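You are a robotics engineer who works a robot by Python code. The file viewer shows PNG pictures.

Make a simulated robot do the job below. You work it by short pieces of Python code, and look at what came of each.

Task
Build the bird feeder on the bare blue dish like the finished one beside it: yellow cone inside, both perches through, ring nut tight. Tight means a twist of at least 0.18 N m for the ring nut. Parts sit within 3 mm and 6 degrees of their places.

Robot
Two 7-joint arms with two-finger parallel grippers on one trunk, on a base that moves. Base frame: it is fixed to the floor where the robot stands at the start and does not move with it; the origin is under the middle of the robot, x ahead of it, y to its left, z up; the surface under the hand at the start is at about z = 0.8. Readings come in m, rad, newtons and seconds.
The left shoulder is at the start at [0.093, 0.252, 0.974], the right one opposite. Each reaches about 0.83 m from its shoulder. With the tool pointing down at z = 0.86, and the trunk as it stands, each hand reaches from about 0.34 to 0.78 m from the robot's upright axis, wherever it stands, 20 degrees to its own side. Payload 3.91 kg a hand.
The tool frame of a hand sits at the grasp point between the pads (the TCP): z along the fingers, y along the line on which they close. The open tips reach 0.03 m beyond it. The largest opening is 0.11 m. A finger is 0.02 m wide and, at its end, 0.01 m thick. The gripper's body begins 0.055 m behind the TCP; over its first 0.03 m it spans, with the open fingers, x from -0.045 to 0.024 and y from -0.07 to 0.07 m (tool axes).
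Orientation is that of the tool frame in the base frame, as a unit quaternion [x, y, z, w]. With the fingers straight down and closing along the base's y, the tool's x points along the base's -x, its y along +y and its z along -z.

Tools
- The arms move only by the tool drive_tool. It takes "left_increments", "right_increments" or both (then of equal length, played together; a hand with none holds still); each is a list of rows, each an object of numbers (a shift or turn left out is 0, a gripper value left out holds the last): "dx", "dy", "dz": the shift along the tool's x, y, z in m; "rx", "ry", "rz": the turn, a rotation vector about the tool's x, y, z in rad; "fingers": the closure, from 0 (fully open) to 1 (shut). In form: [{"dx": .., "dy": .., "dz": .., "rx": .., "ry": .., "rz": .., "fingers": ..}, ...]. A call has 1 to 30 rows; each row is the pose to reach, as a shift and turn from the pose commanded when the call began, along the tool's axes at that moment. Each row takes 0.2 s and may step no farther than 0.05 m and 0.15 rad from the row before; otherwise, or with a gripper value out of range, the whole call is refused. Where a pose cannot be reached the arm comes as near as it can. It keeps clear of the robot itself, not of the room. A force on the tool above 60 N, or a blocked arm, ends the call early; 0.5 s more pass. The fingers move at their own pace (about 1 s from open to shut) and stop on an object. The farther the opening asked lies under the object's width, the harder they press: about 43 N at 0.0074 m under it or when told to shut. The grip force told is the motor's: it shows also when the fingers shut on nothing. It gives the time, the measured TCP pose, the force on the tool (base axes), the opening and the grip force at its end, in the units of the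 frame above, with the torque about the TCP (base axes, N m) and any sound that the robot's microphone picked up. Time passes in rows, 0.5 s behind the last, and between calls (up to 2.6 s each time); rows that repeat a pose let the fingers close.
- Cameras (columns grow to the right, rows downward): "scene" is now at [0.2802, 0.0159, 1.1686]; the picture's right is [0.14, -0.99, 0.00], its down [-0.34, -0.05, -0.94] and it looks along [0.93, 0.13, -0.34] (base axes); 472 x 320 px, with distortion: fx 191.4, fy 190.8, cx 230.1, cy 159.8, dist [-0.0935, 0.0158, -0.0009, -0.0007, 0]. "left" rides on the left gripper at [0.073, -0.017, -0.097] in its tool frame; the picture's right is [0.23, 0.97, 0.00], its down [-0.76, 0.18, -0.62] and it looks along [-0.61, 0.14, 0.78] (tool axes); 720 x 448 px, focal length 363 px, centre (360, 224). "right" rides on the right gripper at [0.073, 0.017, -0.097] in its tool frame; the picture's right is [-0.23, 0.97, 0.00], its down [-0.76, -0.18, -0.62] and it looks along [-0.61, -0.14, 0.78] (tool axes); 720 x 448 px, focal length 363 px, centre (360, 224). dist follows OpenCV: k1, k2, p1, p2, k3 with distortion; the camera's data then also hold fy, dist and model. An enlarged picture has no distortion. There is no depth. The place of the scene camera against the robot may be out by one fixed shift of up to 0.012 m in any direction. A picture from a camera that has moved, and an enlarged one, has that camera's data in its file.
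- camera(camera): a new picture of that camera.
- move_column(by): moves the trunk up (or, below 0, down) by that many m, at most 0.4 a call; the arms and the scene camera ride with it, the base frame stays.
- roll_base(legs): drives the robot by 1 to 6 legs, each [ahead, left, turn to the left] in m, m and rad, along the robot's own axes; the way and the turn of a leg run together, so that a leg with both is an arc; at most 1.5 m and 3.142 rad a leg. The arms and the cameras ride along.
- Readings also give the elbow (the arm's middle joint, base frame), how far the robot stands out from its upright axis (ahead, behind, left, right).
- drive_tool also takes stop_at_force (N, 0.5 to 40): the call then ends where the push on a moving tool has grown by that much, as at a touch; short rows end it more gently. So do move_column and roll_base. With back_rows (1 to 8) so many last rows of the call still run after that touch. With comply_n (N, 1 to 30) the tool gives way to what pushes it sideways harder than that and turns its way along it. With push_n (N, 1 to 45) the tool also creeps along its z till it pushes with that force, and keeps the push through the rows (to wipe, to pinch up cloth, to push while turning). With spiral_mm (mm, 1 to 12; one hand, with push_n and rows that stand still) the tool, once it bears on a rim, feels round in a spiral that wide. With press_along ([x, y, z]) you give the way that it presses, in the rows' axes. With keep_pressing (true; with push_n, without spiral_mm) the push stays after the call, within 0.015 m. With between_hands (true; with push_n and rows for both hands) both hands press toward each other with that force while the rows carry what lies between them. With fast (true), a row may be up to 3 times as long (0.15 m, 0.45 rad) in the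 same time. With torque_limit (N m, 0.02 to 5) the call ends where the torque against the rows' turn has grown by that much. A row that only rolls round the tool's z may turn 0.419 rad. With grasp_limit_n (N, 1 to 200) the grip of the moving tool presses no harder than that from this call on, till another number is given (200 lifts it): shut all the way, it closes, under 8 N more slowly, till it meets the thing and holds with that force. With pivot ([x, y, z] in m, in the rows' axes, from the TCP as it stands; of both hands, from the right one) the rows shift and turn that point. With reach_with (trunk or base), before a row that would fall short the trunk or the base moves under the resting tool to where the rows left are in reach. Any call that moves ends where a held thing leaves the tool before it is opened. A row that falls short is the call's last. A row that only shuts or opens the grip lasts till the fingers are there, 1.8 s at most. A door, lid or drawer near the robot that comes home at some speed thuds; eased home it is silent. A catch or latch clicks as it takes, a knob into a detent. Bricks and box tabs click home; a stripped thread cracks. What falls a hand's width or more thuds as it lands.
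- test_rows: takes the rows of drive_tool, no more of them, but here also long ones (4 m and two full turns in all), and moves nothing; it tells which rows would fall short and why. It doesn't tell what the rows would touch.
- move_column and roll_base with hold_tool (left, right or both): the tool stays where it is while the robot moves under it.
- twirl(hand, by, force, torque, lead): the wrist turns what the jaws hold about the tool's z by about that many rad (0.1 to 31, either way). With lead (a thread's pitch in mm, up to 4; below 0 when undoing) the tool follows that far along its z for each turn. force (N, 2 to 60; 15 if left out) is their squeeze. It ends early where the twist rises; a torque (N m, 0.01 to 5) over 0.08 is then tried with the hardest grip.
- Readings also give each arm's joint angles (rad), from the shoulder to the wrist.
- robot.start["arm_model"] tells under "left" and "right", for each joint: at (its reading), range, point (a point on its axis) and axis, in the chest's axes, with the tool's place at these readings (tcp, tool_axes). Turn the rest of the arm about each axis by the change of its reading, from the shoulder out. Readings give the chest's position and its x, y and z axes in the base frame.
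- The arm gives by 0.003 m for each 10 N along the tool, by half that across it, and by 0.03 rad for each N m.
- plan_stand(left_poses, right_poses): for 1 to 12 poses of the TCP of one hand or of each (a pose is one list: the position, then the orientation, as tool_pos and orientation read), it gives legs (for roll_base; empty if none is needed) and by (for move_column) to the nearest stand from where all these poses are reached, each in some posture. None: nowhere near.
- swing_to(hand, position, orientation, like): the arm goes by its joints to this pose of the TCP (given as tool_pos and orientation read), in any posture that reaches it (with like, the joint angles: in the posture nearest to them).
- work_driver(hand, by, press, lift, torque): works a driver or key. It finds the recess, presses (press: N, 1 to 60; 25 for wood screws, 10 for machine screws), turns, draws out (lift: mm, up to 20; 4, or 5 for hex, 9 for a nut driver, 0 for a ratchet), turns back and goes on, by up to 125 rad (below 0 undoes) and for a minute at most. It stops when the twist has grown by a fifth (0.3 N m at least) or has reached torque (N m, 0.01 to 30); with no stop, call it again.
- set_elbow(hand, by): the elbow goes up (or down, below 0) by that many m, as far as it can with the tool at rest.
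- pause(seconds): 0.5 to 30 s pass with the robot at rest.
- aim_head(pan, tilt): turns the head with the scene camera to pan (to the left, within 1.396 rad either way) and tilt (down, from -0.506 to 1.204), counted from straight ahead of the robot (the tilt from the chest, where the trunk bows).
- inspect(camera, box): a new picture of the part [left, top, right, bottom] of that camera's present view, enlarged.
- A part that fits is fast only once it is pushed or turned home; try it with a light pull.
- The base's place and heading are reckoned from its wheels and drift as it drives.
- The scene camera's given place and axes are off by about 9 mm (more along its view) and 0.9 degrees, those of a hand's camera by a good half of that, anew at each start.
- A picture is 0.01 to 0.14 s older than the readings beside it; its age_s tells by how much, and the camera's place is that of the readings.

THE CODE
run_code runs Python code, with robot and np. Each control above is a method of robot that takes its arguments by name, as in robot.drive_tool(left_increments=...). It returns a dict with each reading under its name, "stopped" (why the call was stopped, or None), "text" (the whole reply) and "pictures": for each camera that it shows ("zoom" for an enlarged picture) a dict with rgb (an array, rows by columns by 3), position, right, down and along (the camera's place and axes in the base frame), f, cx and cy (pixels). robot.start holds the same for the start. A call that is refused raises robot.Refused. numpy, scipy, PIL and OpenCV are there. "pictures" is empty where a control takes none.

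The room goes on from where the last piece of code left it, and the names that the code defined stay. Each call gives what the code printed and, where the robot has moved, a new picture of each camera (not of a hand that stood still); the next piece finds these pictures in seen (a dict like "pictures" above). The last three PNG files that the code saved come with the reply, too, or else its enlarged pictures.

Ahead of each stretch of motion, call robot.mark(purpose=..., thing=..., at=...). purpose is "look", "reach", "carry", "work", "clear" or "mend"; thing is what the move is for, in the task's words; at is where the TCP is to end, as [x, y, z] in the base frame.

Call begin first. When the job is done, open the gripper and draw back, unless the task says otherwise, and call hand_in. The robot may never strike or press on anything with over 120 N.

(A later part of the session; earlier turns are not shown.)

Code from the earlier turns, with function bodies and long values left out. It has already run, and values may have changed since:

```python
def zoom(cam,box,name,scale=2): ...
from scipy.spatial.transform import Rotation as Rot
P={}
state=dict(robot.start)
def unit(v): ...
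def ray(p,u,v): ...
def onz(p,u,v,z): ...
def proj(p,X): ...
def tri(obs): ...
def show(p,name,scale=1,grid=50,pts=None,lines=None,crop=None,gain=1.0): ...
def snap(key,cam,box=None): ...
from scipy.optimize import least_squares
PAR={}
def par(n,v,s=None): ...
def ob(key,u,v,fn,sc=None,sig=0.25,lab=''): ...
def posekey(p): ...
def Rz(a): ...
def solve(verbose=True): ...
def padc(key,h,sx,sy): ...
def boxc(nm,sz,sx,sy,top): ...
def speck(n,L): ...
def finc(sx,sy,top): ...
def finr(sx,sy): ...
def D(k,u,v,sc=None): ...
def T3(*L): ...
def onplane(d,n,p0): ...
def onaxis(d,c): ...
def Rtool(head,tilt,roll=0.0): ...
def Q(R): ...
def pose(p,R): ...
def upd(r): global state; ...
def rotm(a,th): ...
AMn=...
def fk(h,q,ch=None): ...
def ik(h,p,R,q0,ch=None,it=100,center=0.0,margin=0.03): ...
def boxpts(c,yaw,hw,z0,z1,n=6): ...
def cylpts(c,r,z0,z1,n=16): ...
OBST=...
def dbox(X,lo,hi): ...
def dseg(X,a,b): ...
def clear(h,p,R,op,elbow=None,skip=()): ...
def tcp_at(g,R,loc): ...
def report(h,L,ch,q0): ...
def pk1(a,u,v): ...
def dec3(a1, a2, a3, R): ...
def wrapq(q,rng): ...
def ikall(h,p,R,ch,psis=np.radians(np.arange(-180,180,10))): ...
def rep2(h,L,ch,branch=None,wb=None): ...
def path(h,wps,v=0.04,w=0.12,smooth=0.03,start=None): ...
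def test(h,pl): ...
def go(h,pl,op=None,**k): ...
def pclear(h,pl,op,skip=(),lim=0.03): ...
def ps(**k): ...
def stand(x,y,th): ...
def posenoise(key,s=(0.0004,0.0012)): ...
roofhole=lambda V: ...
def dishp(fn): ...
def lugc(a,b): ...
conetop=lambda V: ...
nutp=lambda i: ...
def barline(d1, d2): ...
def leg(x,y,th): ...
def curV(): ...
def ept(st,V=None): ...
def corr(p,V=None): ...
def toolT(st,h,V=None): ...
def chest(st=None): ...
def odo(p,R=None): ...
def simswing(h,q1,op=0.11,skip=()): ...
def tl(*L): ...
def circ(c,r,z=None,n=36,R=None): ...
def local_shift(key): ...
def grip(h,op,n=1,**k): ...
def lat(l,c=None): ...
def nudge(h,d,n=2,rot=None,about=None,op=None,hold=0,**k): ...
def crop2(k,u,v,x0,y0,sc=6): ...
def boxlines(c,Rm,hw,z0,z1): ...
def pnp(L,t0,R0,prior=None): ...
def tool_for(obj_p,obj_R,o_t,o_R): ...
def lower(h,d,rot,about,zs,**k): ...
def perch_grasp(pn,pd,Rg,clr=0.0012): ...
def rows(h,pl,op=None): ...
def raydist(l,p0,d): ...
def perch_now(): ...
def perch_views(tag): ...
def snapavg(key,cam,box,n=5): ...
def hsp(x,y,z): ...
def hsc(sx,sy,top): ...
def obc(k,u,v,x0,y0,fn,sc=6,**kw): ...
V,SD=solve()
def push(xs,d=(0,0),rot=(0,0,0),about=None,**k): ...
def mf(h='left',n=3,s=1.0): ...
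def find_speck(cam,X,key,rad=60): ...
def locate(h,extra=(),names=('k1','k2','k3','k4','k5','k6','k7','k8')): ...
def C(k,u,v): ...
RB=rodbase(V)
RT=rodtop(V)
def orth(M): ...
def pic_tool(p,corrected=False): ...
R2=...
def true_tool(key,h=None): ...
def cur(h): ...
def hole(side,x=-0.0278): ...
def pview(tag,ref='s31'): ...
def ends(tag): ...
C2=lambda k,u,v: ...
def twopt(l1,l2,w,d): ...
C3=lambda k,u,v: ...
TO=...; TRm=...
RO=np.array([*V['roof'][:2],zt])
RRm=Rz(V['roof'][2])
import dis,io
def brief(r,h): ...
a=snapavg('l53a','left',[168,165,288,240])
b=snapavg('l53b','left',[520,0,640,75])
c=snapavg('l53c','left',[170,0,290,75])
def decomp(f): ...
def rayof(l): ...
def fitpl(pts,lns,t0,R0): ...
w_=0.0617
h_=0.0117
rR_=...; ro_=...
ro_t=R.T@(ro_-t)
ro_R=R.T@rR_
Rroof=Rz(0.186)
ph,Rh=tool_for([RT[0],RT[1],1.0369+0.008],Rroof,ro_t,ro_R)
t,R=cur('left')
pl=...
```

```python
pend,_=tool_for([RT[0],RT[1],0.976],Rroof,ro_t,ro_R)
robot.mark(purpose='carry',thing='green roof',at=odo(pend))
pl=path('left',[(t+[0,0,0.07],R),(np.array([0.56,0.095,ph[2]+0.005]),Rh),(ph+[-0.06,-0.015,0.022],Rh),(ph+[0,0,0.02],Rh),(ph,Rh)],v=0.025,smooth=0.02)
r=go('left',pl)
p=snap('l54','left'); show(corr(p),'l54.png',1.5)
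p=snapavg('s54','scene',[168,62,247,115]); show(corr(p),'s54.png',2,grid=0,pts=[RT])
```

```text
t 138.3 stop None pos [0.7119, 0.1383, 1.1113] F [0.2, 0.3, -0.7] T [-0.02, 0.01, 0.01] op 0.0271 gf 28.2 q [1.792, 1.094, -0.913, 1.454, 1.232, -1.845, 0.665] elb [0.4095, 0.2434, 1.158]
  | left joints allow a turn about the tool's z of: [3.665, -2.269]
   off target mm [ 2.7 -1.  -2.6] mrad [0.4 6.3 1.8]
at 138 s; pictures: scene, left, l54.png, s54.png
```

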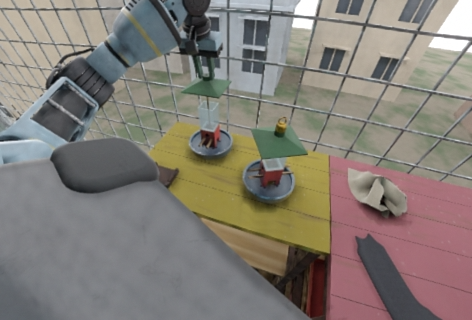

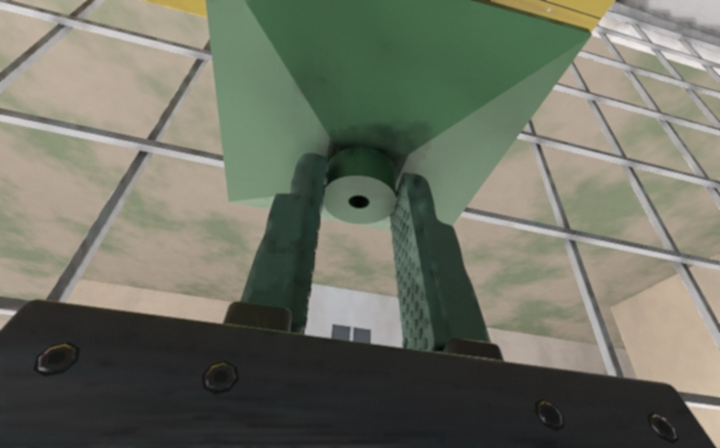

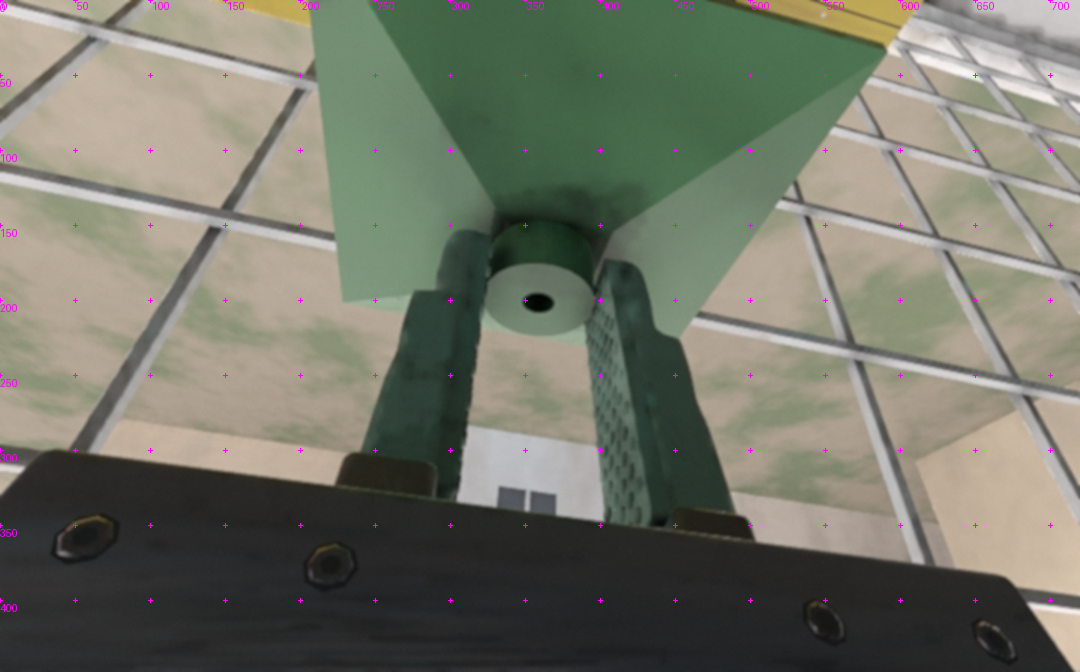

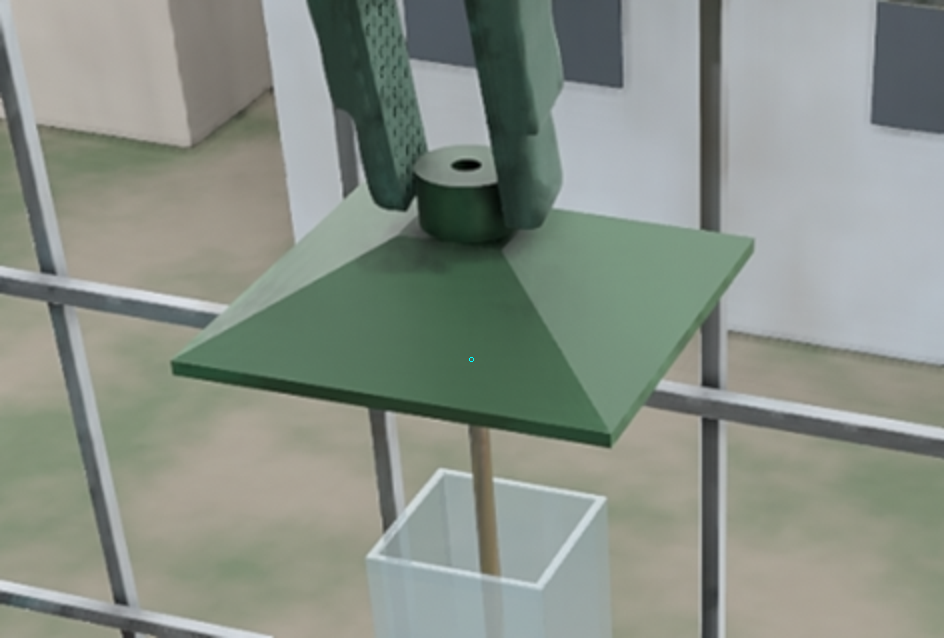

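```python
locate('scene')
for k in ['k1','k2','k3','k4','k5','k6','k7','k8']: print(k,V[k],proj(corr(P['l54']),np.r_[V[k],V['zt'][0]]))
t,R=cur('left'); o0=t+R@ro_t; print('by arm',o0,Rot.from_matrix(R@ro_R).as_rotvec())
print('rod lat',lat(('s54',480,432)),lat(('s54',490,570)),'hole',lat(('s54',466,165)))
o1,R1=fitpl([((-w_,w_,h_),('s54',172,361)),((-w_,-w_,h_),('s54',610,433)),((w_,-w_,h_),('s54',754,238)),((0,0,0.0475),('s54',466,165))],[],o0,R@ro_R)
print(o1,Rot.from_matrix(R1).as_rotvec())
print([k for k in P if k.startswith('l') and not k.startswith('left')])
print(V['tubesz'])
```

```text
locate 4 [ 0.2  0.1 -0.1 -0.3  0.3  0.5 -0.4 -0.3] [-0.0003 -0.0008  0.0022  0.0002  0.0001 -0.0005]
k1 [0.5624 0.1594] [[ 539.6784 -350.6355]]
k2 [0.5976 0.1816] [[ 524.6685 -231.0931]]
k3 [0.6355 0.2138] [[ 521.5366 -128.4828]]
k4 [0.7731 0.2832] [[479.7616  67.9742]]
k5 [0.7827 0.281 ] [[472.451   74.7092]]
k6 [0.7781 0.3042] [[492.476   79.5187]]
k7 [0.4962 0.3073] [[ 851.8383 -361.6493]]
k8 [0.6971 0.0288] [[ 257.9718 -163.1951]]
by arm [0.7193 0.1369 1.0423] [0.001  0.0062 0.1878]
rod lat (-0.54, 1.015) (-0.23, 0.9698) hole (-2.48, 1.091)
res [-0.   -0.01 -0.02 -0.01  0.   -0.01 -0.01  0.01 -0.01  0.02  0.    0.04]
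[0.7205 0.1371 1.0424] [-0.0036  0.0042  0.1851]
['l0_red', 'l0_dish', 'l0_roof', 'l0_tube', 'l0_f1', 'l0_f2', 'l0_perch', 'l0_cone', 'l3_a', 'l3_b', 'l3_c', 'l3_d', 'l3_e', 'l3_f', 'l4_a', 'l4_b', 'l4_c', 'l6', 'l6_nut', 'l6_full', 'l7', 'l8', 'l9', 'l9b', 'l10', 'l11', 'l11b', 'l12', 'l13', 'l14', 'l15', 'l16', 'l17', 'l17b', 'l17c', 'l18', 'l18c', 'l19', 'l20', 'l20b', 'l21', 'l22', 'l22b', 'l23', 'l23h', 'l23r', 'l24', 'l25', 'l26', 'l26r', 'l27', 'l28', 'l28p', 'l29', 'l30', 'l31', 'l31b', 'l32', 'l32b', 'l33', 'l34', 'l35', 'l36', 'l37', 'l38', 'l39', 'l39b', 'l40', 'l41', 'l42', 'l43', 'l44b', 'l44c', 'l45', 'l46', 'l47', 'l48', 'l49', 'l50', 'l51', 'l52', 'l53', 'l53z', 'l53a', 'l53b', 'l53c', 'l54']
[0.0278 0.0278 0.0973]
at 138 s; pictures: 850_zoom.png, 852_zoom.png, 854_zoom.png
```

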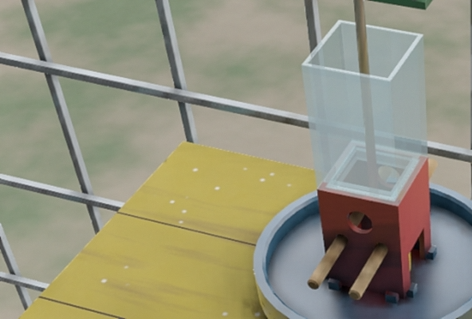

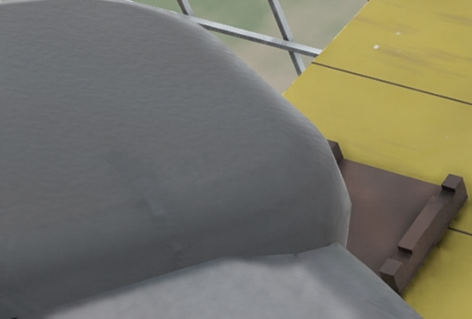

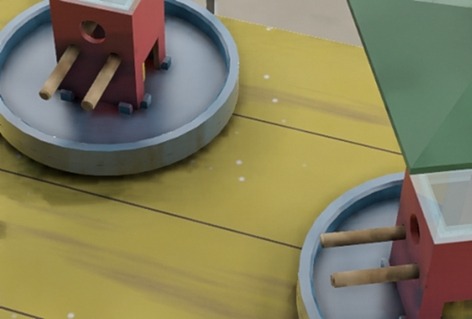

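```python
X9=onz(*D('l54',823,14),V['zt'][0]); print(X9,proj(corr(P['s52']),X9))
uv=find_speck('scene',X9,'s54k9'); print(uv)
X9s=onz(*D('s54k9',uv[0],uv[1],1),V['zt'][0]); print(X9s)
uv2=find_speck('left',X9,'l54k9'); print(uv2)
if uv2 is not None: print(onz(*D('l54k9',uv2[0],uv2[1],1),V['zt'][0]))
p=snapavg('l54b','left',[500,0,620,75]); show(corr(p),'a.png',1.5,grid=0,pts=[X9s])
show(corr(P['s54k9']),'b.png',2,grid=0,pts=[X9])
hw=0.0278
o2,R2=fitpl([((-hw,hw,0),('s54',366,558)),((-hw,-hw,0),('s54',538,589)),((hw,-hw,0),('s54',607,497)),((hw,hw,0),('s54',441,468))],[],TO,TRm); print(o2,Rot.from_matrix(R2).as_rotvec())
print(np.mean([onz(*D('s54',u,v),0.9835) for u,v in [(366,558),(538,589),(607,497),(441,468)]],0))
```

```text
[0.6987 0.304  0.8005] [[176.8018 135.5891]]
None
Traceback (most recent call last):
  File "code113", line 3, in <module>
    X9s=onz(*D('s54k9',uv[0],uv[1],1),V['zt'][0]); print(X9s)
                       ~~^^^
TypeError: 'NoneType' object is not subscriptable
at 138 s; pictures: 857_zoom.png
```

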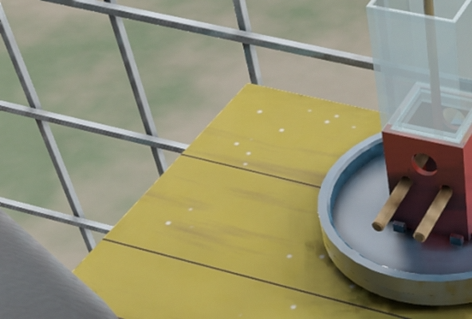

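```python
p=snapavg('l54b','left',[500,0,620,75]); show(corr(p),'a.png',1.5,grid=0)
p=snapavg('s54k9','scene',[137,109,216,162]); show(corr(p),'b.png',6,grid=0,pts=[X9],crop=(180,70,350,190))
hw=0.0278
o2,R2=fitpl([((-hw,hw,0),('s54',366,558)),((-hw,-hw,0),('s54',538,589)),((hw,-hw,0),('s54',607,497)),((hw,hw,0),('s54',441,468))],[],TO,TRm); print(o2,Rot.from_matrix(R2).as_rotvec())
print(np.mean([onz(*D('s54',u,v),0.9835) for u,v in [(366,558),(538,589),(607,497),(441,468)]],0))
print(decomp(crop2))
```

```text
res [-0.06  0.02 -0.06  0.06 -0.03  0.06 -0.06  0.03 -0.07  0.07 -0.02  0.07]
[0.7225 0.1408 0.981 ] [-0.0125 -0.0079  0.1669]
[0.7189 0.1382 0.9835]
('k', 'u') 0.5 + sc / 0.5 - x0 + v 0.5 + sc / 0.5 - y0 + 1 build_tu4 return_v
at 138 s; pictures: a.png, b.png
```

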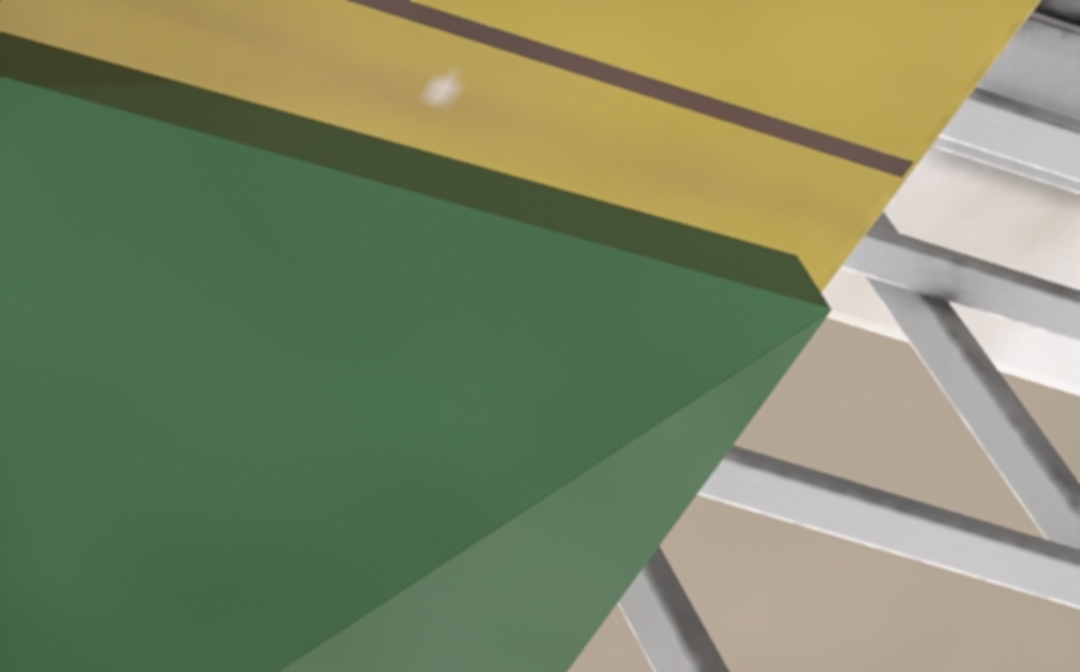

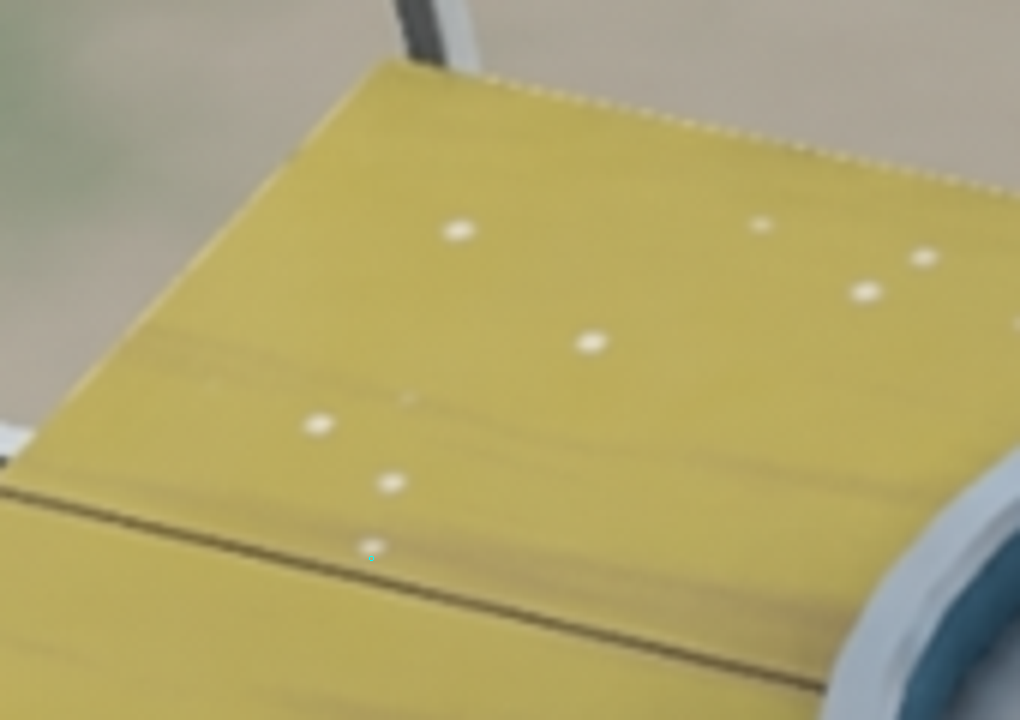

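```python
X9s=onz(*D(*crop2('s54k9',371,547,180,70)),V['zt'][0]); X9h=onz(*D('l54b',440,90),V['zt'][0]); print(X9s,X9h)
t2,R2=locate('left',extra=[(X9s,('l54b',440,90))],names=())
print(t2+R2@ro_t,Rot.from_matrix(R2@ro_R).as_rotvec())
print(fk('left',state['left_joint angles'])[0], state['left_tool_pos'])
Rr=Rot.from_quat(state['left_orientation']).as_matrix(); print(np.array(state['left_tool_pos'])+Rr@ro_t, V['e1'],V['c_left'])
for k in ['l9','l10','l11','l12','l13','l14','l17','l18','l19','l20','l46','l47','l48','l49']:
    q=corr(P[k]); print(k,q['position'],q['along'],q['f'],proj(q,RT), posekey(P[k]) in PAR)
```

```text
[0.7005 0.3056 0.8005] [0.6991 0.3048 0.8005]
locate 1 [-0.   0.4] [-0.      0.0005  0.0003 -0.0016 -0.0004  0.0005]
[0.7201 0.1371 1.0427] [0.0017 0.0047 0.1872]
[0.7128 0.1368 1.1093] [0.7119, 0.1383, 1.1113]
[0.7188 0.1396 1.0446] [ 0.0005 -0.0014 -0.     -0.0005 -0.0001 -0.0078] [ 0.0007 -0.0045  0.0047  0.0053 -0.003   0.0043]
l9 [0.5941 0.1741 1.1   ] [ 0.9362 -0.2507 -0.2459] 1084.6 [[368.1473 138.524 ]] False
l10 [0.5934 0.1744 1.0963] [ 0.9354 -0.2534 -0.2464] 1084.6 [[365.5461 168.0813]] False
l11 [0.5927 0.1726 1.0803] [ 0.9352 -0.2532 -0.2478] 813.5 [[362.3165 239.4934]] False
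l12 [0.5917 0.1713 1.0365] [ 0.9358 -0.2523 -0.2461] 813.5 [[332.7707 507.4802]] False
l13 [0.5938 0.1722 0.922 ] [ 0.9358 -0.2507 -0.248 ] 813.5 [[ 177.9059 1550.3889]] False
l14 [0.5886 0.1182 0.8815] [ 0.9575  0.1566 -0.2421] 813.5 [[ 109.9135 2001.876 ]] True
l17 [0.5459 0.1529 0.9022] [ 0.4305  0.8529 -0.2953] 500.6 [[-3846.7489  3284.5938]] False
l18 [0.5908 0.0956 0.9302] [ 0.9044  0.3133 -0.2896] 929.7 [[ 112.8949 1913.6931]] False
l19 [0.5902 0.0961 0.9158] [ 0.903   0.3112 -0.2964] 1084.6 [[  25.7469 2485.1615]] True
l20 [0.3394 0.1523 0.9188] [ 0.782   0.2627 -0.5651] 929.7 [[-342.2062 1599.3694]] False
l46 [0.5893 0.0958 0.9992] [ 0.9041  0.3081 -0.2957] 1376.2 [[ 127.4869 1689.4607]] True
l47 [0.5895 0.0956 0.9972] [ 0.9039  0.3066 -0.298 ] 1376.2 [[ 125.7925 1722.3952]] False
l48 [0.5896 0.0978 0.9963] [ 0.9038  0.3078 -0.297 ] 1376.2 [[  98.6974 1731.9632]] False
l49 [0.5891 0.0987 0.9896] [ 0.9042  0.3072 -0.2965] 1376.2 [[  74.6764 1821.4334]] False
at 138 s; pictures: none, as the robot has not moved
```

```python
r=nudge('left',[-0.0026,0.0006,-0.002],n=2,rot=[0,-0.005,-0.002],about=[0.72,0.137,1.0425])
p=snapavg('s55','scene',[168,62,247,115]); locate('scene',names=('k1','k2','k3','k6','k8')); show(corr(p),'s55.png',2,grid=0,pts=[RT])
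p=snapavg('l55b','left',[500,0,620,75]); show(corr(p),'a.png',1.5,grid=0)
t,R=cur('left'); o0=t+R@ro_t; print('by arm',o0,Rot.from_matrix(R@ro_R).as_rotvec())
```

```text
t 138.9 stop None pos [0.7078, 0.1416, 1.1088] F [1.2, 0.0, -1.1] T [0.0, -0.02, 0.0] op 0.0271 gf 28.1 q [1.784, 1.108, -0.909, 1.47, 1.239, -1.843, 0.668] elb [0.4071, 0.2482, 1.1541]
  | left joints allow a turn about the tool's z of: [3.665, -2.269]
   off target mm [-1.6  1.1  0.8] mrad [-1.9  4.3  1.5]
locate 4 [ 0.2  0.1 -0.1 -0.3  0.3  0.5 -0.4 -0.3] [-0.0002 -0.0007  0.0022  0.0002  0.0001 -0.0005]
by arm [0.7156 0.1388 1.0415] [-0.0003  0.0042  0.1868]
at 139 s; pictures: scene, left, s55.png, a.png
```

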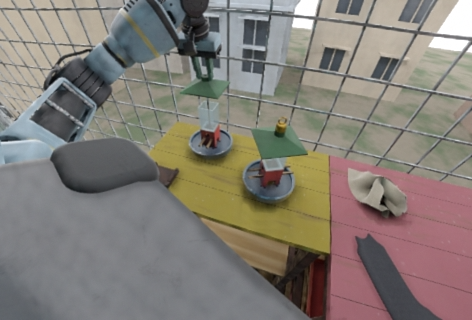

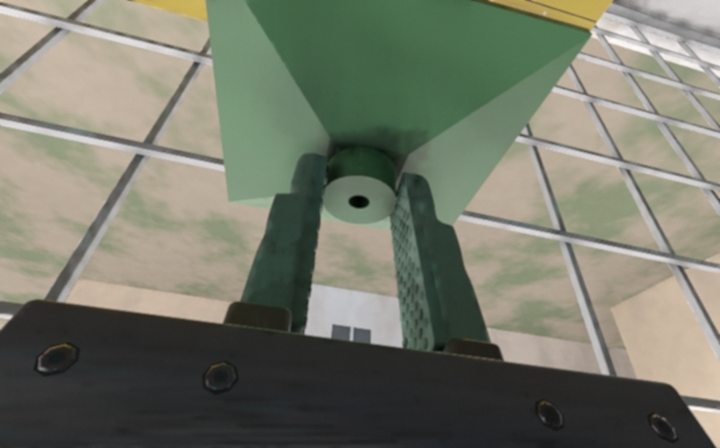

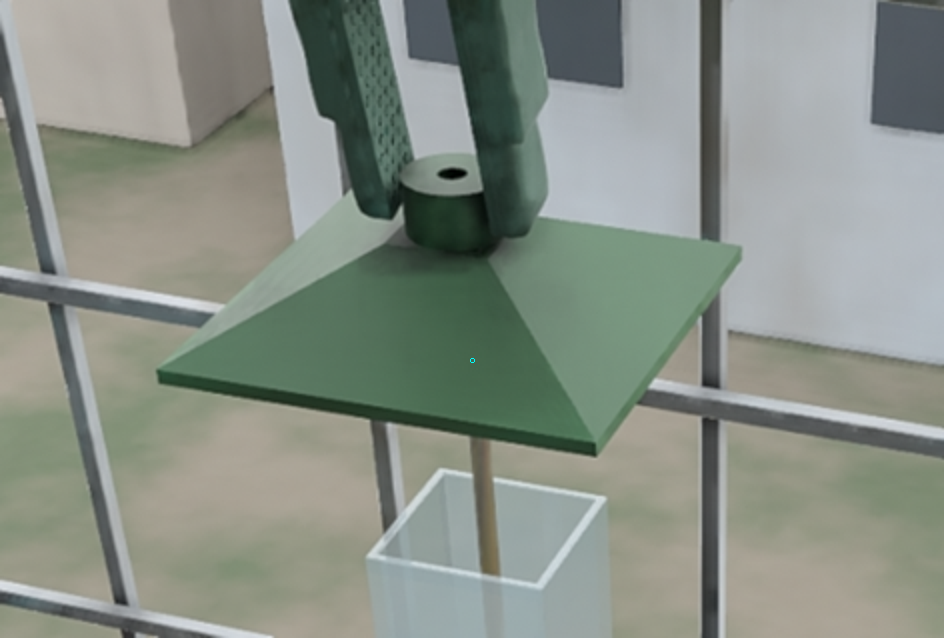

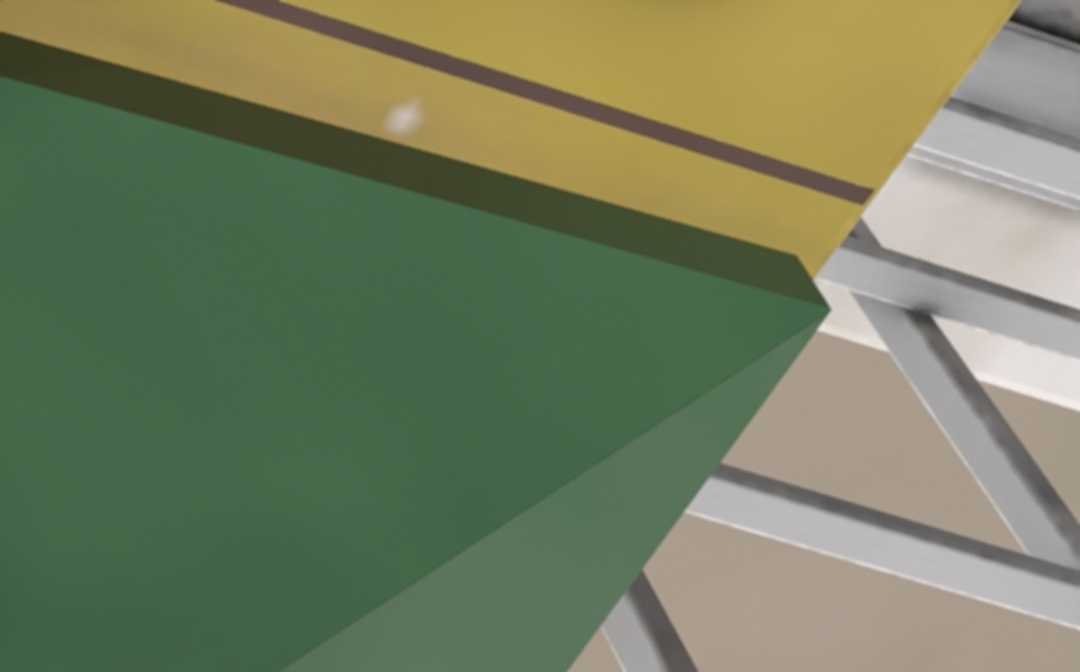

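```python
o1,R1=fitpl([((-w_,w_,h_),('s55',157,369)),((-w_,-w_,h_),('s55',596,443)),((w_,-w_,h_),('s55',742,246)),((0,0,0.0475),('s55',452,173.5))],[],o0,R@ro_R)
print(o1,Rot.from_matrix(R1).as_rotvec())
t2,R2=locate('left',extra=[(X9s,('l55b',402,118))],names=())
print(t2+R2@ro_t,Rot.from_matrix(R2@ro_R).as_rotvec())
q=corr(P['s55']); uv=proj(q,o1)[0]; print('roof bottom lat',lat(('s55',uv[0],uv[1],1)),'rod',lat(('s55',481,442)),lat(('s55',490,570)))
```

```text
res [ 0.02 -0.04 -0.03 -0.02  0.   -0.03 -0.01 -0.01 -0.03  0.01  0.05  0.09]
[0.716  0.1387 1.0414] [-0.0008  0.0042  0.1856]
locate 1 [0.1 0.4] [ 0.0001  0.0005  0.0002 -0.0013  0.0001  0.0007]
[0.7161 0.1392 1.0419] [0.0007 0.0031 0.1865]
roof bottom lat (1.28, 1.0412) rod (-0.6, 1.0118) (-0.23, 0.9697)
at 139 s; pictures: none, as the robot has not moved
```

```python
r=lower('left',[0.0012,-0.0013,0],[0,-0.002,0],np.array([0.716,0.139,1.0415]),[0.001,0.002,0.004,0.006,0.008,0.011,0.014,0.018,0.022,0.027,0.032,0.037,0.042,0.047,0.052],stop_at_force=3.5)
p=snapavg('s56','scene',[168,72,247,125]); locate('scene',names=('k1','k2','k3','k6','k8')); show(corr(p),'s56.png',2,grid=0,pts=[RT])
p=snapavg('l56z','left',[290,130,430,240]); show(corr(p),'a.png',1.5,grid=0)
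t,R=cur('left'); o0=t+R@ro_t; print('by arm',o0,Rot.from_matrix(R@ro_R).as_rotvec())
```

```text
t 142.5 stop None pos [0.7089, 0.1371, 1.0573] F [-0.1, -0.1, -1.0] T [0.03, -0.03, 0.03] op 0.0271 gf 27.9 q [1.658, 1.143, -0.916, 1.527, 1.229, -1.723, 0.705] elb [0.3946, 0.2532, 1.1393]
  | left joints allow a turn about the tool's z of: [3.665, -2.269]
   off target mm [ 0.9 -1.9 -0.1] mrad [ 4.5 -4.9 -0.8]
locate 4 [ 0.2  0.1 -0.1 -0.3  0.3  0.5 -0.4 -0.3] [-0.0002 -0.0007  0.0021  0.0002  0.0001 -0.0005]
by arm [0.7185 0.1363 0.9898] [ 0.0046 -0.0042  0.1857]
at 142 s; pictures: scene, left, s56.png, a.png
```

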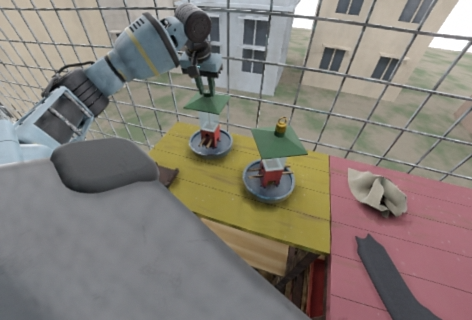

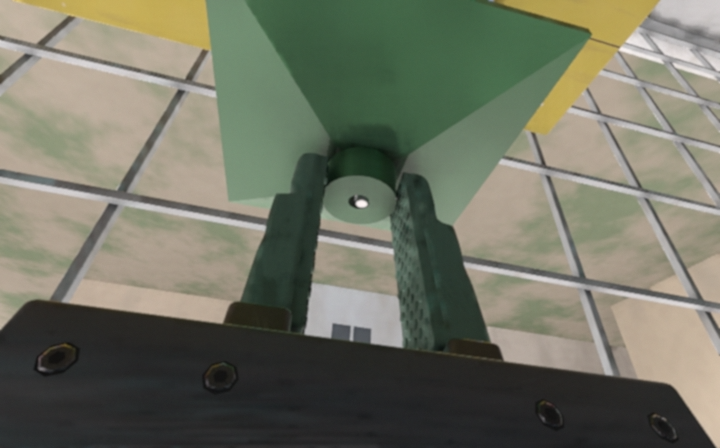

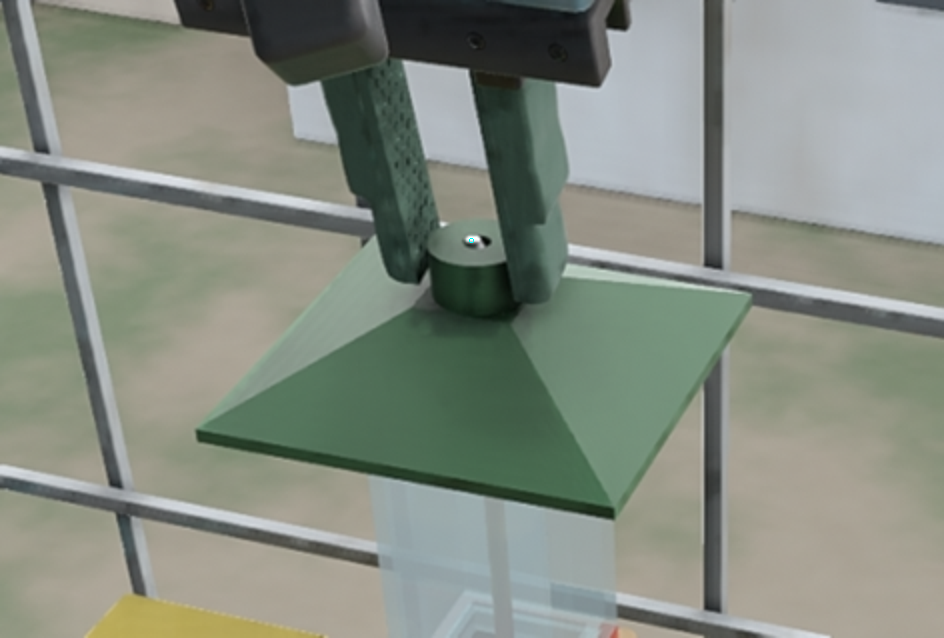

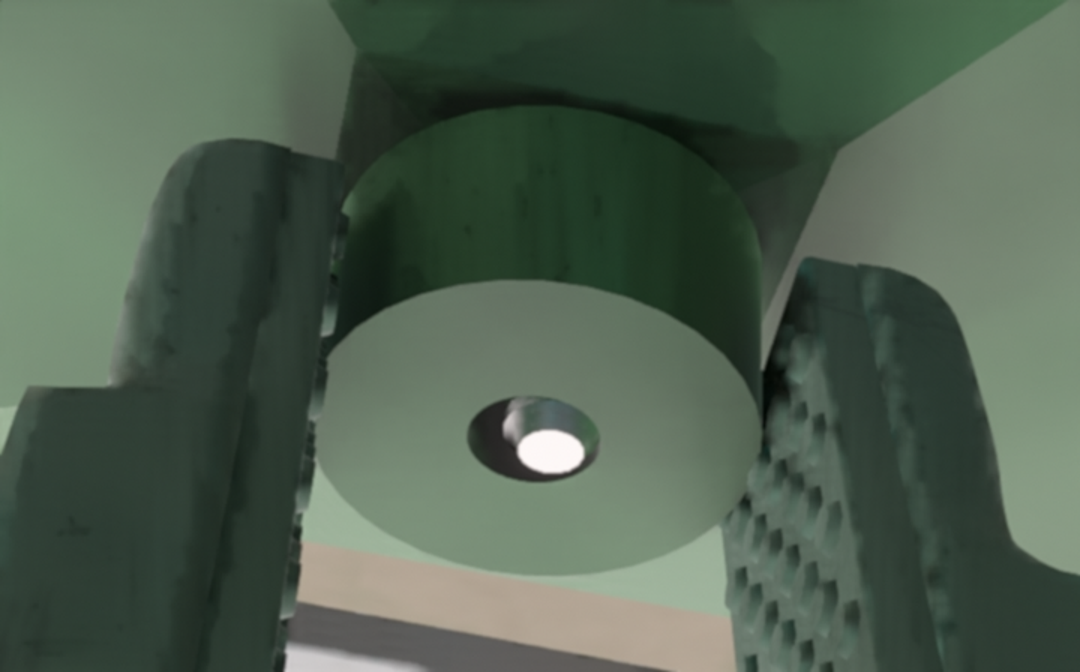

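```python
cs=np.array([onz(*D('s54',u,v),0.9835) for u,v in [(366,558),(538,589),(607,497),(441,468)]]); c_=cs.mean(0)
print('tube yaw',np.mean([(np.arctan2(*(x-c_)[1::-1])-np.pi/4+0.5)%(np.pi/2)-0.5 for x in cs]))
r=lower('left',[-0.0001,0.0005,0],[0,0,-0.004],o0,[0.003,0.005,0.007,0.009,0.011,0.0125,0.014,0.015,0.016,0.017,0.018],stop_at_force=4)
p=snapavg('s57','scene',[168,80,247,133]); locate('scene',names=('k1','k2','k3','k6','k8')); show(corr(p),'s57.png',2,grid=0,pts=[RT])
p=snapavg('l57z','left',[290,150,430,260]); show(corr(p),'a.png',1.5,grid=0)
t,R=cur('left'); o0=t+R@ro_t; print('by arm',o0,Rot.from_matrix(R@ro_R).as_rotvec())
```

```text
tube yaw 0.17953900460225597
t 144.9 stop stopped in row 10 (left hand): the force on the tool changed by as much as was asked; the commanded pose now lies on the row's line, as far along as the tool got pos [0.7088, 0.1394, 1.0443] F [-0.2, -1.3, 0.3] T [0.0, 0.0, 0.03] op 0.0271 gf 27.4 q [1.628, 1.15, -0.918, 1.532, 1.225, -1.693, 0.707] elb [0.3955, 0.2547, 1.1329]
  | left joints allow a turn about the tool's z of: [3.665, -2.269]
  | stopped in row 10 (left hand): the force on the tool changed by as much as was asked; the commanded pose now lies on the row's line, as far along as the tool got
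   off target mm [-0.7  1.8  5.4] mrad [-1.3  0.5  3.6]
locate 4 [ 0.2  0.2 -0.1 -0.3  0.3  0.4 -0.4 -0.4] [-0.0003 -0.0007  0.0021  0.0002  0.0001 -0.0005]
by arm [0.7177 0.1386 0.9772] [ 0.0033 -0.0036  0.1853]
at 145 s; pictures: scene, left, s57.png, a.png
```

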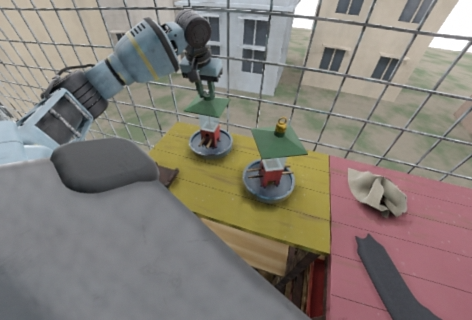

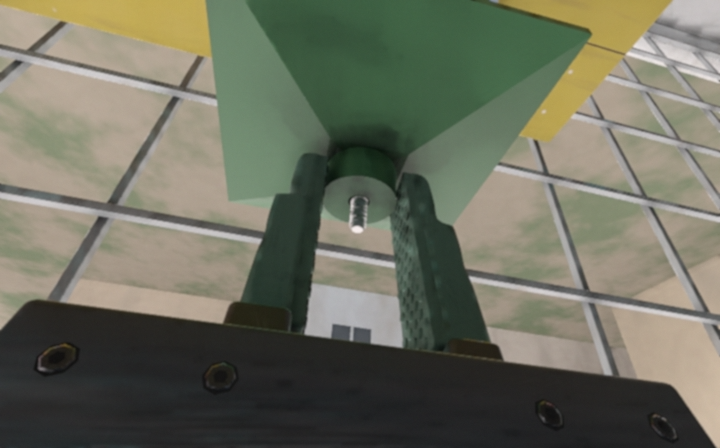

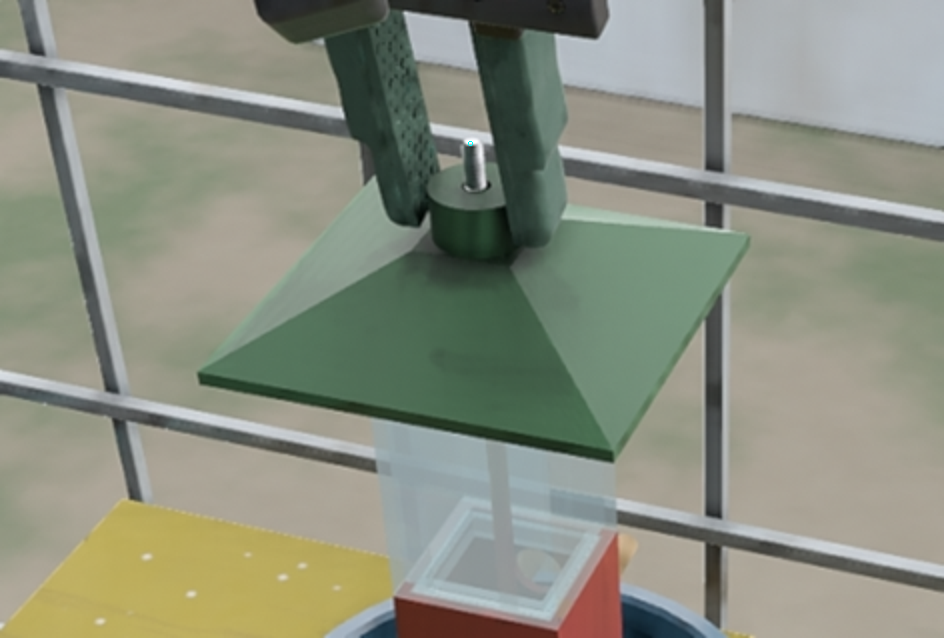

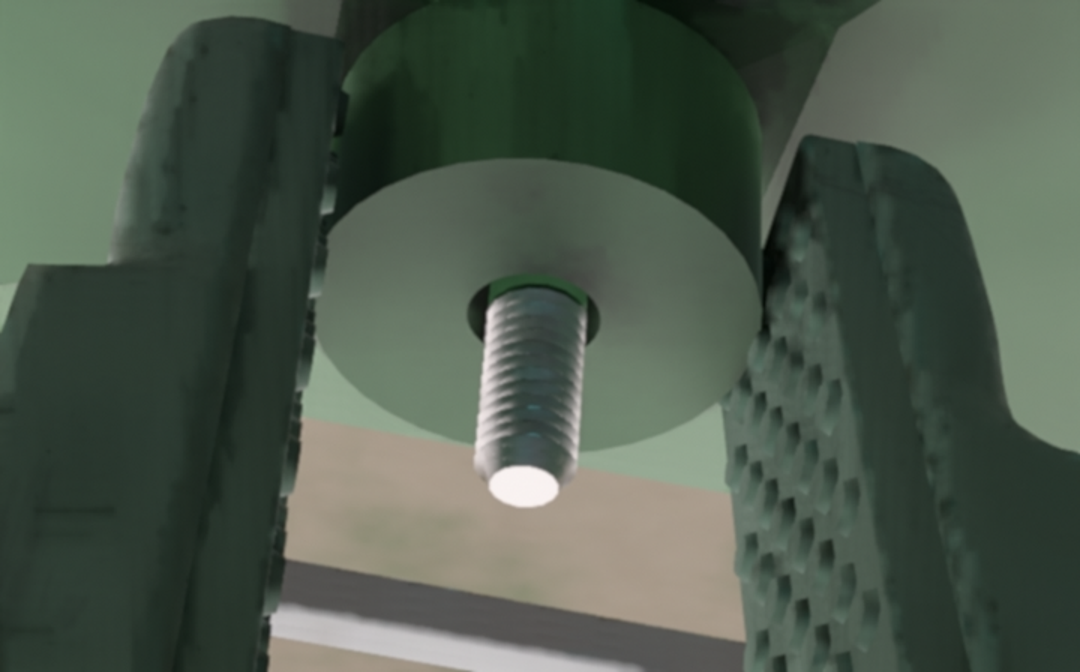

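```python
o1,R1=fitpl([((-w_,w_,h_),('s57',198,371)),((-w_,-w_,h_),('s57',613,449)),((w_,-w_,h_),('s57',750,235)),((0,0,0.0475),('s57',476,186))],[],o0,R@ro_R)
print(o1,Rot.from_matrix(R1).as_rotvec())
print('tip',lat(('s57',471.5,142)),'hole',lat(('s57',476,186)))
print('hand tip',lat(('l57z',524,487)),'hole',lat(('l57z',534,315)))
q=P['l57z']; g=q['rgb'].astype(float).mean(2)
# profile along the front-left of the rod
cq=corr(q); Xt,_=onaxis(D('l57z',524,487),RT)
zs=np.linspace(Xt[2]-0.0115,Xt[2]-0.0025,400)
from scipy.ndimage import map_coordinates
dirc=(cq['position']-Xt); dirc[2]=0; dirc/=np.linalg.norm(dirc)
for ang in [-0.9,-0.6,0,0.6,0.9]:
    pts_=np.array([[*(Xt[:2]+0.0028*(Rz(ang)@dirc)[:2]),z] for z in zs]); uv=proj(cq,pts_)
    pr=map_coordinates(g,[uv[:,1],uv[:,0]],order=1); pr-=np.polyval(np.polyfit(zs-zs.mean(),pr,3),zs-zs.mean())
    ps_=np.linspace(0.6e-3,2.5e-3,400); am=[abs(np.sum(pr*np.exp(2j*np.pi*zs/p_))) for p_ in ps_]; print(ang,ps_[np.argmax(am)])
print(V['finroof'],V['fin'],V['floor'],V['rodh'],V['nut'])
```

```text
res [ 0.06 -0.07 -0.01 -0.02 -0.02 -0.04 -0.01 -0.04 -0.05 -0.03  0.14  0.1 ]
[0.7175 0.1372 0.9768] [-0.0035  0.0043  0.1851]
tip (-0.24, 1.0372) hole (-0.51, 1.0242)
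hand tip (0.61, 1.0379) hole (0.41, 1.025)
-0.9 0.0009952380952380953
-0.6 0.0009952380952380953
0 0.001461904761904762
0.6 0.0009904761904761905
0.9 0.0009952380952380953
[ 0.1872 -0.9346] [ 0.6492 -0.1322 -0.9323] [0.014] [0.2223] [ 0.8335 -0.1746  0.0171  0.0275]
at 145 s; pictures: none, as the robot has not moved
```

```python
ROs,RRs=o1.copy(),Rz(0.185)
OBST['roof']=(OBST['roof']-RO)@RRm@RRs.T+np.array([0.7173,0.1376,0.976])
print({k:(v.shape,v.min(0),v.max(0)) for k,v in OBST.items()})
print(decomp(stand)); print(decomp(ikall)); print(decomp(chest)); print(decomp(pclear))
for j in robot.start['arm_model']['left']['joints'] if 'joints' in robot.start['arm_model']['left'] else [robot.start['arm_model']['left']]: print(j)
p=snapavg('s57w','scene',[135,0,265,88]); show(corr(p),'s57w.png',2,grid=0)
```

```text
{'fin': ((372, 3), array([ 0.5623, -0.2183,  0.82  ]), array([ 0.7358, -0.0447,  1.065 ])), 'rod': ((112, 3), array([0.7134, 0.1349, 0.815 ]), array([0.7194, 0.1409, 1.037 ])), 'dish': ((48, 3), array([0.6334, 0.0549, 0.828 ]), array([0.7994, 0.2209, 0.828 ])), 'tube': ((120, 3), array([0.6842, 0.105 , 0.895 ]), array([0.7499, 0.1707, 0.985 ])), 'red': ((120, 3), array([0.6842, 0.1051, 0.815 ]), array([0.7498, 0.1708, 0.895 ])), 'roof': ((80, 3), array([0.6449, 0.0654, 0.9873]), array([0.7896, 0.2101, 1.0233])), 'perch': ((126, 3), array([0.64  , 0.1058, 0.8565]), array([0.7941, 0.1698, 0.8605]))}
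np .array ('x', 'y') 0 build_li3 call1 Rz th call1 CH1 0 binary_s @ + Rz th call1 CH1 1 binary_s @ build_tu2 return_v
AMn h binary_s ->('m', 'ch'); unpack_s2 ->('t', 'Rc'); m pt binary_s 1 binary_s ->('S', 'm'); pt binary_s 3 binary_s ->('E', 'm'); pt binary_s 5 binary_s ->('W', 'm'); ax binary_s ->ax; Rc .T R @ m R binary_s .T @ ->('Rt', 'Rc'); .T ('p', 't') - @ ('Rt', 'W') m tcp binary_s - @ + ->w; np .linalg .norm ('w', 'S') - call1 ->d; ('W', 'E') - ->('u', 'S'); E - ->v; ax 3 binary_s ->a; u a a u @ * - ->up; v a a v @ * - ->vp; ('d', 'd') * a u v - @ 2 ** - ->dp2; up up @ vp vp @ + dp2 - 2 np .linalg .norm up call1 * np .linalg .norm vp call1 * / ->c; abs c call1 1 bool(>) pop_jump4 build_li0 d build_tu2 return_v pk1 a u v call3 ->t0; (1, -1) get_iter s swap2 build_li0 swap2 get_iter for_iter84 ->s; t0 s np .arccos c call1 * + np .pi + 2 np .pi * % np .pi - list_app2 jump_bac86 end_for pop_top ->cand; ->s; cand get_iter x swap2 build_li0 swap2 get_iter for_iter39 ->x; 0.17 x m at binary_s 3 binary_s + swap2 copy2 bool(<) pop_jump14 m rng binary_s (3, 1) binary_s bool(<) pop_jump2 jump_bac33 jump_for3 pop_top jump_bac37 x list_app2 jump_bac41 end_for pop_top ->cand; ->x; cand to_bool pop_jump4 build_li0 d build_tu2 return_v max cand call1 ->t4; rotm a t4 call2 ->R4; E R4 u @ + ->W4; unit W4 S - call1 ->e1; unit ('E', 'S') - e1 e1 ('E', 'S') - @ * - call1 ->e2; np .stack e1 e2 np .cross e1 e2 call2 build_li3 1 call2 ->F; unit ('w', 'S') - call1 ->f1; Rc .T build_li0 (0, 0, 1.0) list_ext1 @ ->zz; unit zz f1 f1 zz @ * - call1 ->f2; np .stack f1 f2 np .cross f1 f2 call2 build_li3 1 call2 ->G; build_li0 ->out; psis get_iter for_iter244 ->psi; rotm f1 psi call2 G @ F .T @ ->Rs; Rs R4 @ .T Rt @ ->Rw; dec3 build_li0 ax None 3 binary_s list_ext1 Rs list_app1 call6 call0 get_iter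 for_iter175 ->s; dec3 build_li0 ax 4 None binary_s list_ext1 Rw list_app1 call6 call0 get_iter for_iter152 ->ww; wrapq np .r_ s t4 ww build_tu3 binary_s m at binary_s + m rng binary_s call2 ->q; min q m rng binary_s None None build_sl2 0 build_tu2 binary_s - .min call0 m rng binary_s None None build_sl2 1 build_tu2 binary_s q - .min call0 call2 ->mg; mg 0 bool(>) pop_jump2 jump_bac118 out .append psi q mg ('t', 'Rc') S Rs ('E', 'S') - @ + @ + build_tu4 call1 pop_top jump_bac154 end_for pop_top jump_bac177 end_for pop_top jump_bac246 end_for pop_top out d build_tu2 return_v swap2 pop_top swap2 ->s; reraise0 swap2 pop_top swap2 ->x; reraise0
st copy1 to_bool pop_jump6 pop_top state ->st; ept st call1 unpack_s2 ->('te', 'Re'); ('te', 'Re') np .array st chest position binary_s call1 @ + Re np .array st chest axes binary_s call1 .T @ build_tu2 return_v
build_ma0 ->m; enumerate pl call1 get_iter for_iter79 unpack_s2 ->i; unpack_s2 ->('p', 'R'); clear ('h', 'p') ('R', 'op') None skip call6 .items call0 get_iter for_iter39 unpack_s2 ->('k', 'v'); ('k', 'm') contains1 pop_jump16 v 1 binary_s ('m', 'k') binary_s 1 binary_s bool(<) pop_jump2 jump_bac26 v 0 binary_s v 1 binary_s i build_tu3 ('m', 'k') ->None; jump_bac41 end_for pop_top jump_bac81 end_for pop_top print m .items call0 get_iter k v swap3 build_ma0 swap2 get_iter for_iter18 unpack_s2 ->('k', 'v'); v 1 binary_s lim bool(<) pop_jump2 jump_bac16 ('k', 'v') map_add2 jump_bac20 end_for pop_top swap3 ->v; ->k; call1 pop_top return_c0 swap2 pop_top swap3 ->v; ->k; reraise0
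{'at': [0.35709, 2.45725, 0.79238, 1.57045, 2.4377, -1.80223, 0.60249], 'range': [[-1.15192, 2.96706], [-0.40143, 2.56563], [-2.56563, 2.56563], [0.03491, 2.51327], [-2.86234, 2.86234], [-2.00713, 2.00713], [-3.00197, 3.00197]], 'point': [[0.02, 0.182, 0.0], [0.02, 0.252, 0.0], [-0.007, 0.3151, 0.0725], [-0.0551, 0.4458, 0.2616], [-0.014, 0.4106, 0.349], [0.0905, 0.2954, 0.4884], [0.1237, 0.2954, 0.4446]], 'axis': [[0.0, -1.0, 0.0], [0.9369, 0.0, 0.3495], [0.2708, -0.6322, -0.7259], [0.8223, 0.544, -0.167], [-0.5004, 0.5515, -0.6674], [-0.4515, -0.824, -0.3423], [-0.6042, 0.0, 0.7968]], 'slides': [False, False, False, False, False, False, False], 'tcp': [0.2053, 0.2954, 0.337], 'tool_axes': [[-0.7968, -0.0001, -0.6042], [-0.0001, 1.0, -0.0001], [0.6042, 0.0, -0.7968]]}
at 145 s; pictures: s57w.png
```

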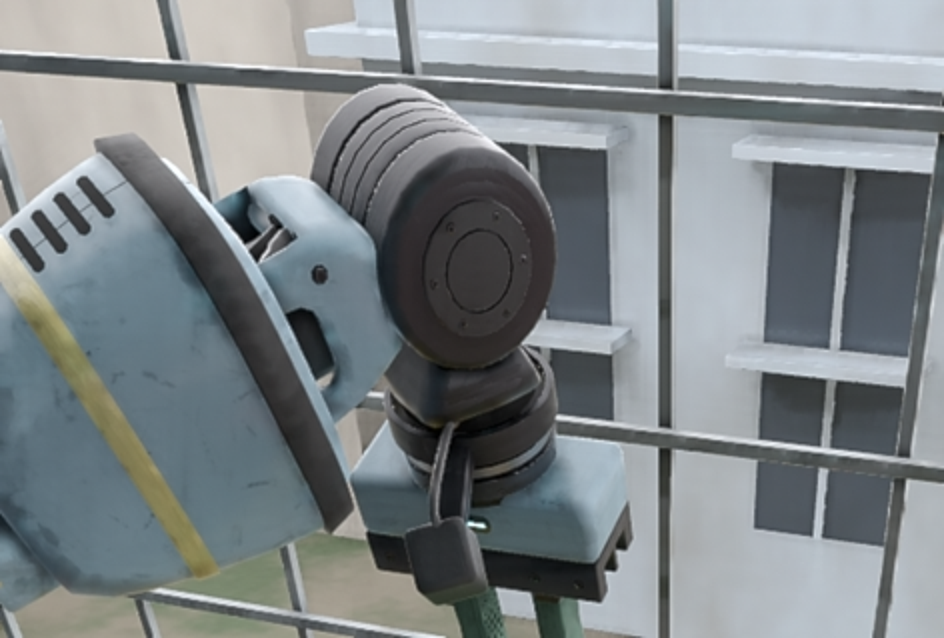

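```python
print(decomp(fk))
def joints(h,q,ch):
    m=AMn[h]; t,Rc=ch; R=np.eye(3); o=np.zeros(3); out=[]
    for i in range(7):
        pt=o+R@m['pt'][i]; ax=R@m['ax'][i]; out.append((t+Rc@pt,Rc@ax))
        dR=rotm(ax,q[i]-m['at'][i]); o=pt+dR@(o-pt); R=dR@R
    return out,(t+Rc@(o+R@m['tcp']),Rc@R@m['R'])
def ring(c,a,r,n=24):
    e1=unit(np.cross(a,[0.1,0.2,1])); e2=np.cross(a,e1); return [c+r*(np.cos(x)*e1+np.sin(x)*e2) for x in np.linspace(0,2*np.pi,n+1)]
def overlay(key,name,sc):
    st=P[key]['state']; J,(tp,tR)=joints('left',st['left_joint angles'],chest(st)); Wc,a6=J[5]; a5=J[4][1]
    L=[ring(Wc+a5*s,a5,r_) for s,r_ in [(0.07,0.045),(0.1,0.06),(0.15,0.06),(0.2,0.06)]]+[ring(Wc+a6*s,a6,0.04) for s in(-0.05,0.05)]+[[Wc,J[3][0]],[Wc,tp]]
    L+=[ring(tp-tR[:,2]*s,tR[:,2],0.04) for s in (0.11,0.135)]
    show(corr(P[key]),name,sc,grid=0,lines=L); print(Wc,a5,a6,J[3][0],tp,np.linalg.norm(Wc-tp))
overlay('s57w','a.png',2); overlay('s52','b.png',2.2)
```

```text
AMn h binary_s ->('m', 'ch'); pop_jump2 ch jump_for9 chest call0 unpack_s2 ->('t', 'R'); t .copy call0 ->('t', 'R'); .copy call0 ->R; build_li0 ->pts; build_li0 ->axs; range 7 call1 get_iter for_iter113 ->i; pts .append ('t', 'R') m pt binary_s i binary_s @ + call1 pop_top axs .append ('R', 'm') ax binary_s i binary_s @ call1 pop_top rotm m ax binary_s i binary_s ('q', 'i') binary_s m at binary_s i binary_s - call2 ->Ri; ('t', 'R') m pt binary_s i binary_s ('Ri', 'm') pt binary_s i binary_s @ - @ + ->('t', 'R'); Ri @ ->R; jump_bac115 end_for pop_top ('t', 'R') m tcp binary_s @ + ('R', 'm') R binary_s @ np .array pts call1 np .array axs call1 build_tu4 return_v
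[0.6603 0.1281 1.2261] [-0.8034  0.5038 -0.3173] [-0.4731 -0.8638 -0.1736] [0.3965 0.2586 1.1333] [0.7099 0.1378 1.043 ] 0.190000358490544
[0.4675 0.0691 1.054 ] [-0.4566  0.8565  0.2408] [-0.8825 -0.402  -0.244 ] [0.3032 0.3168 1.137 ] [0.5161 0.074  0.8703] 0.19000821574026222
at 145 s; pictures: a.png, b.png
```

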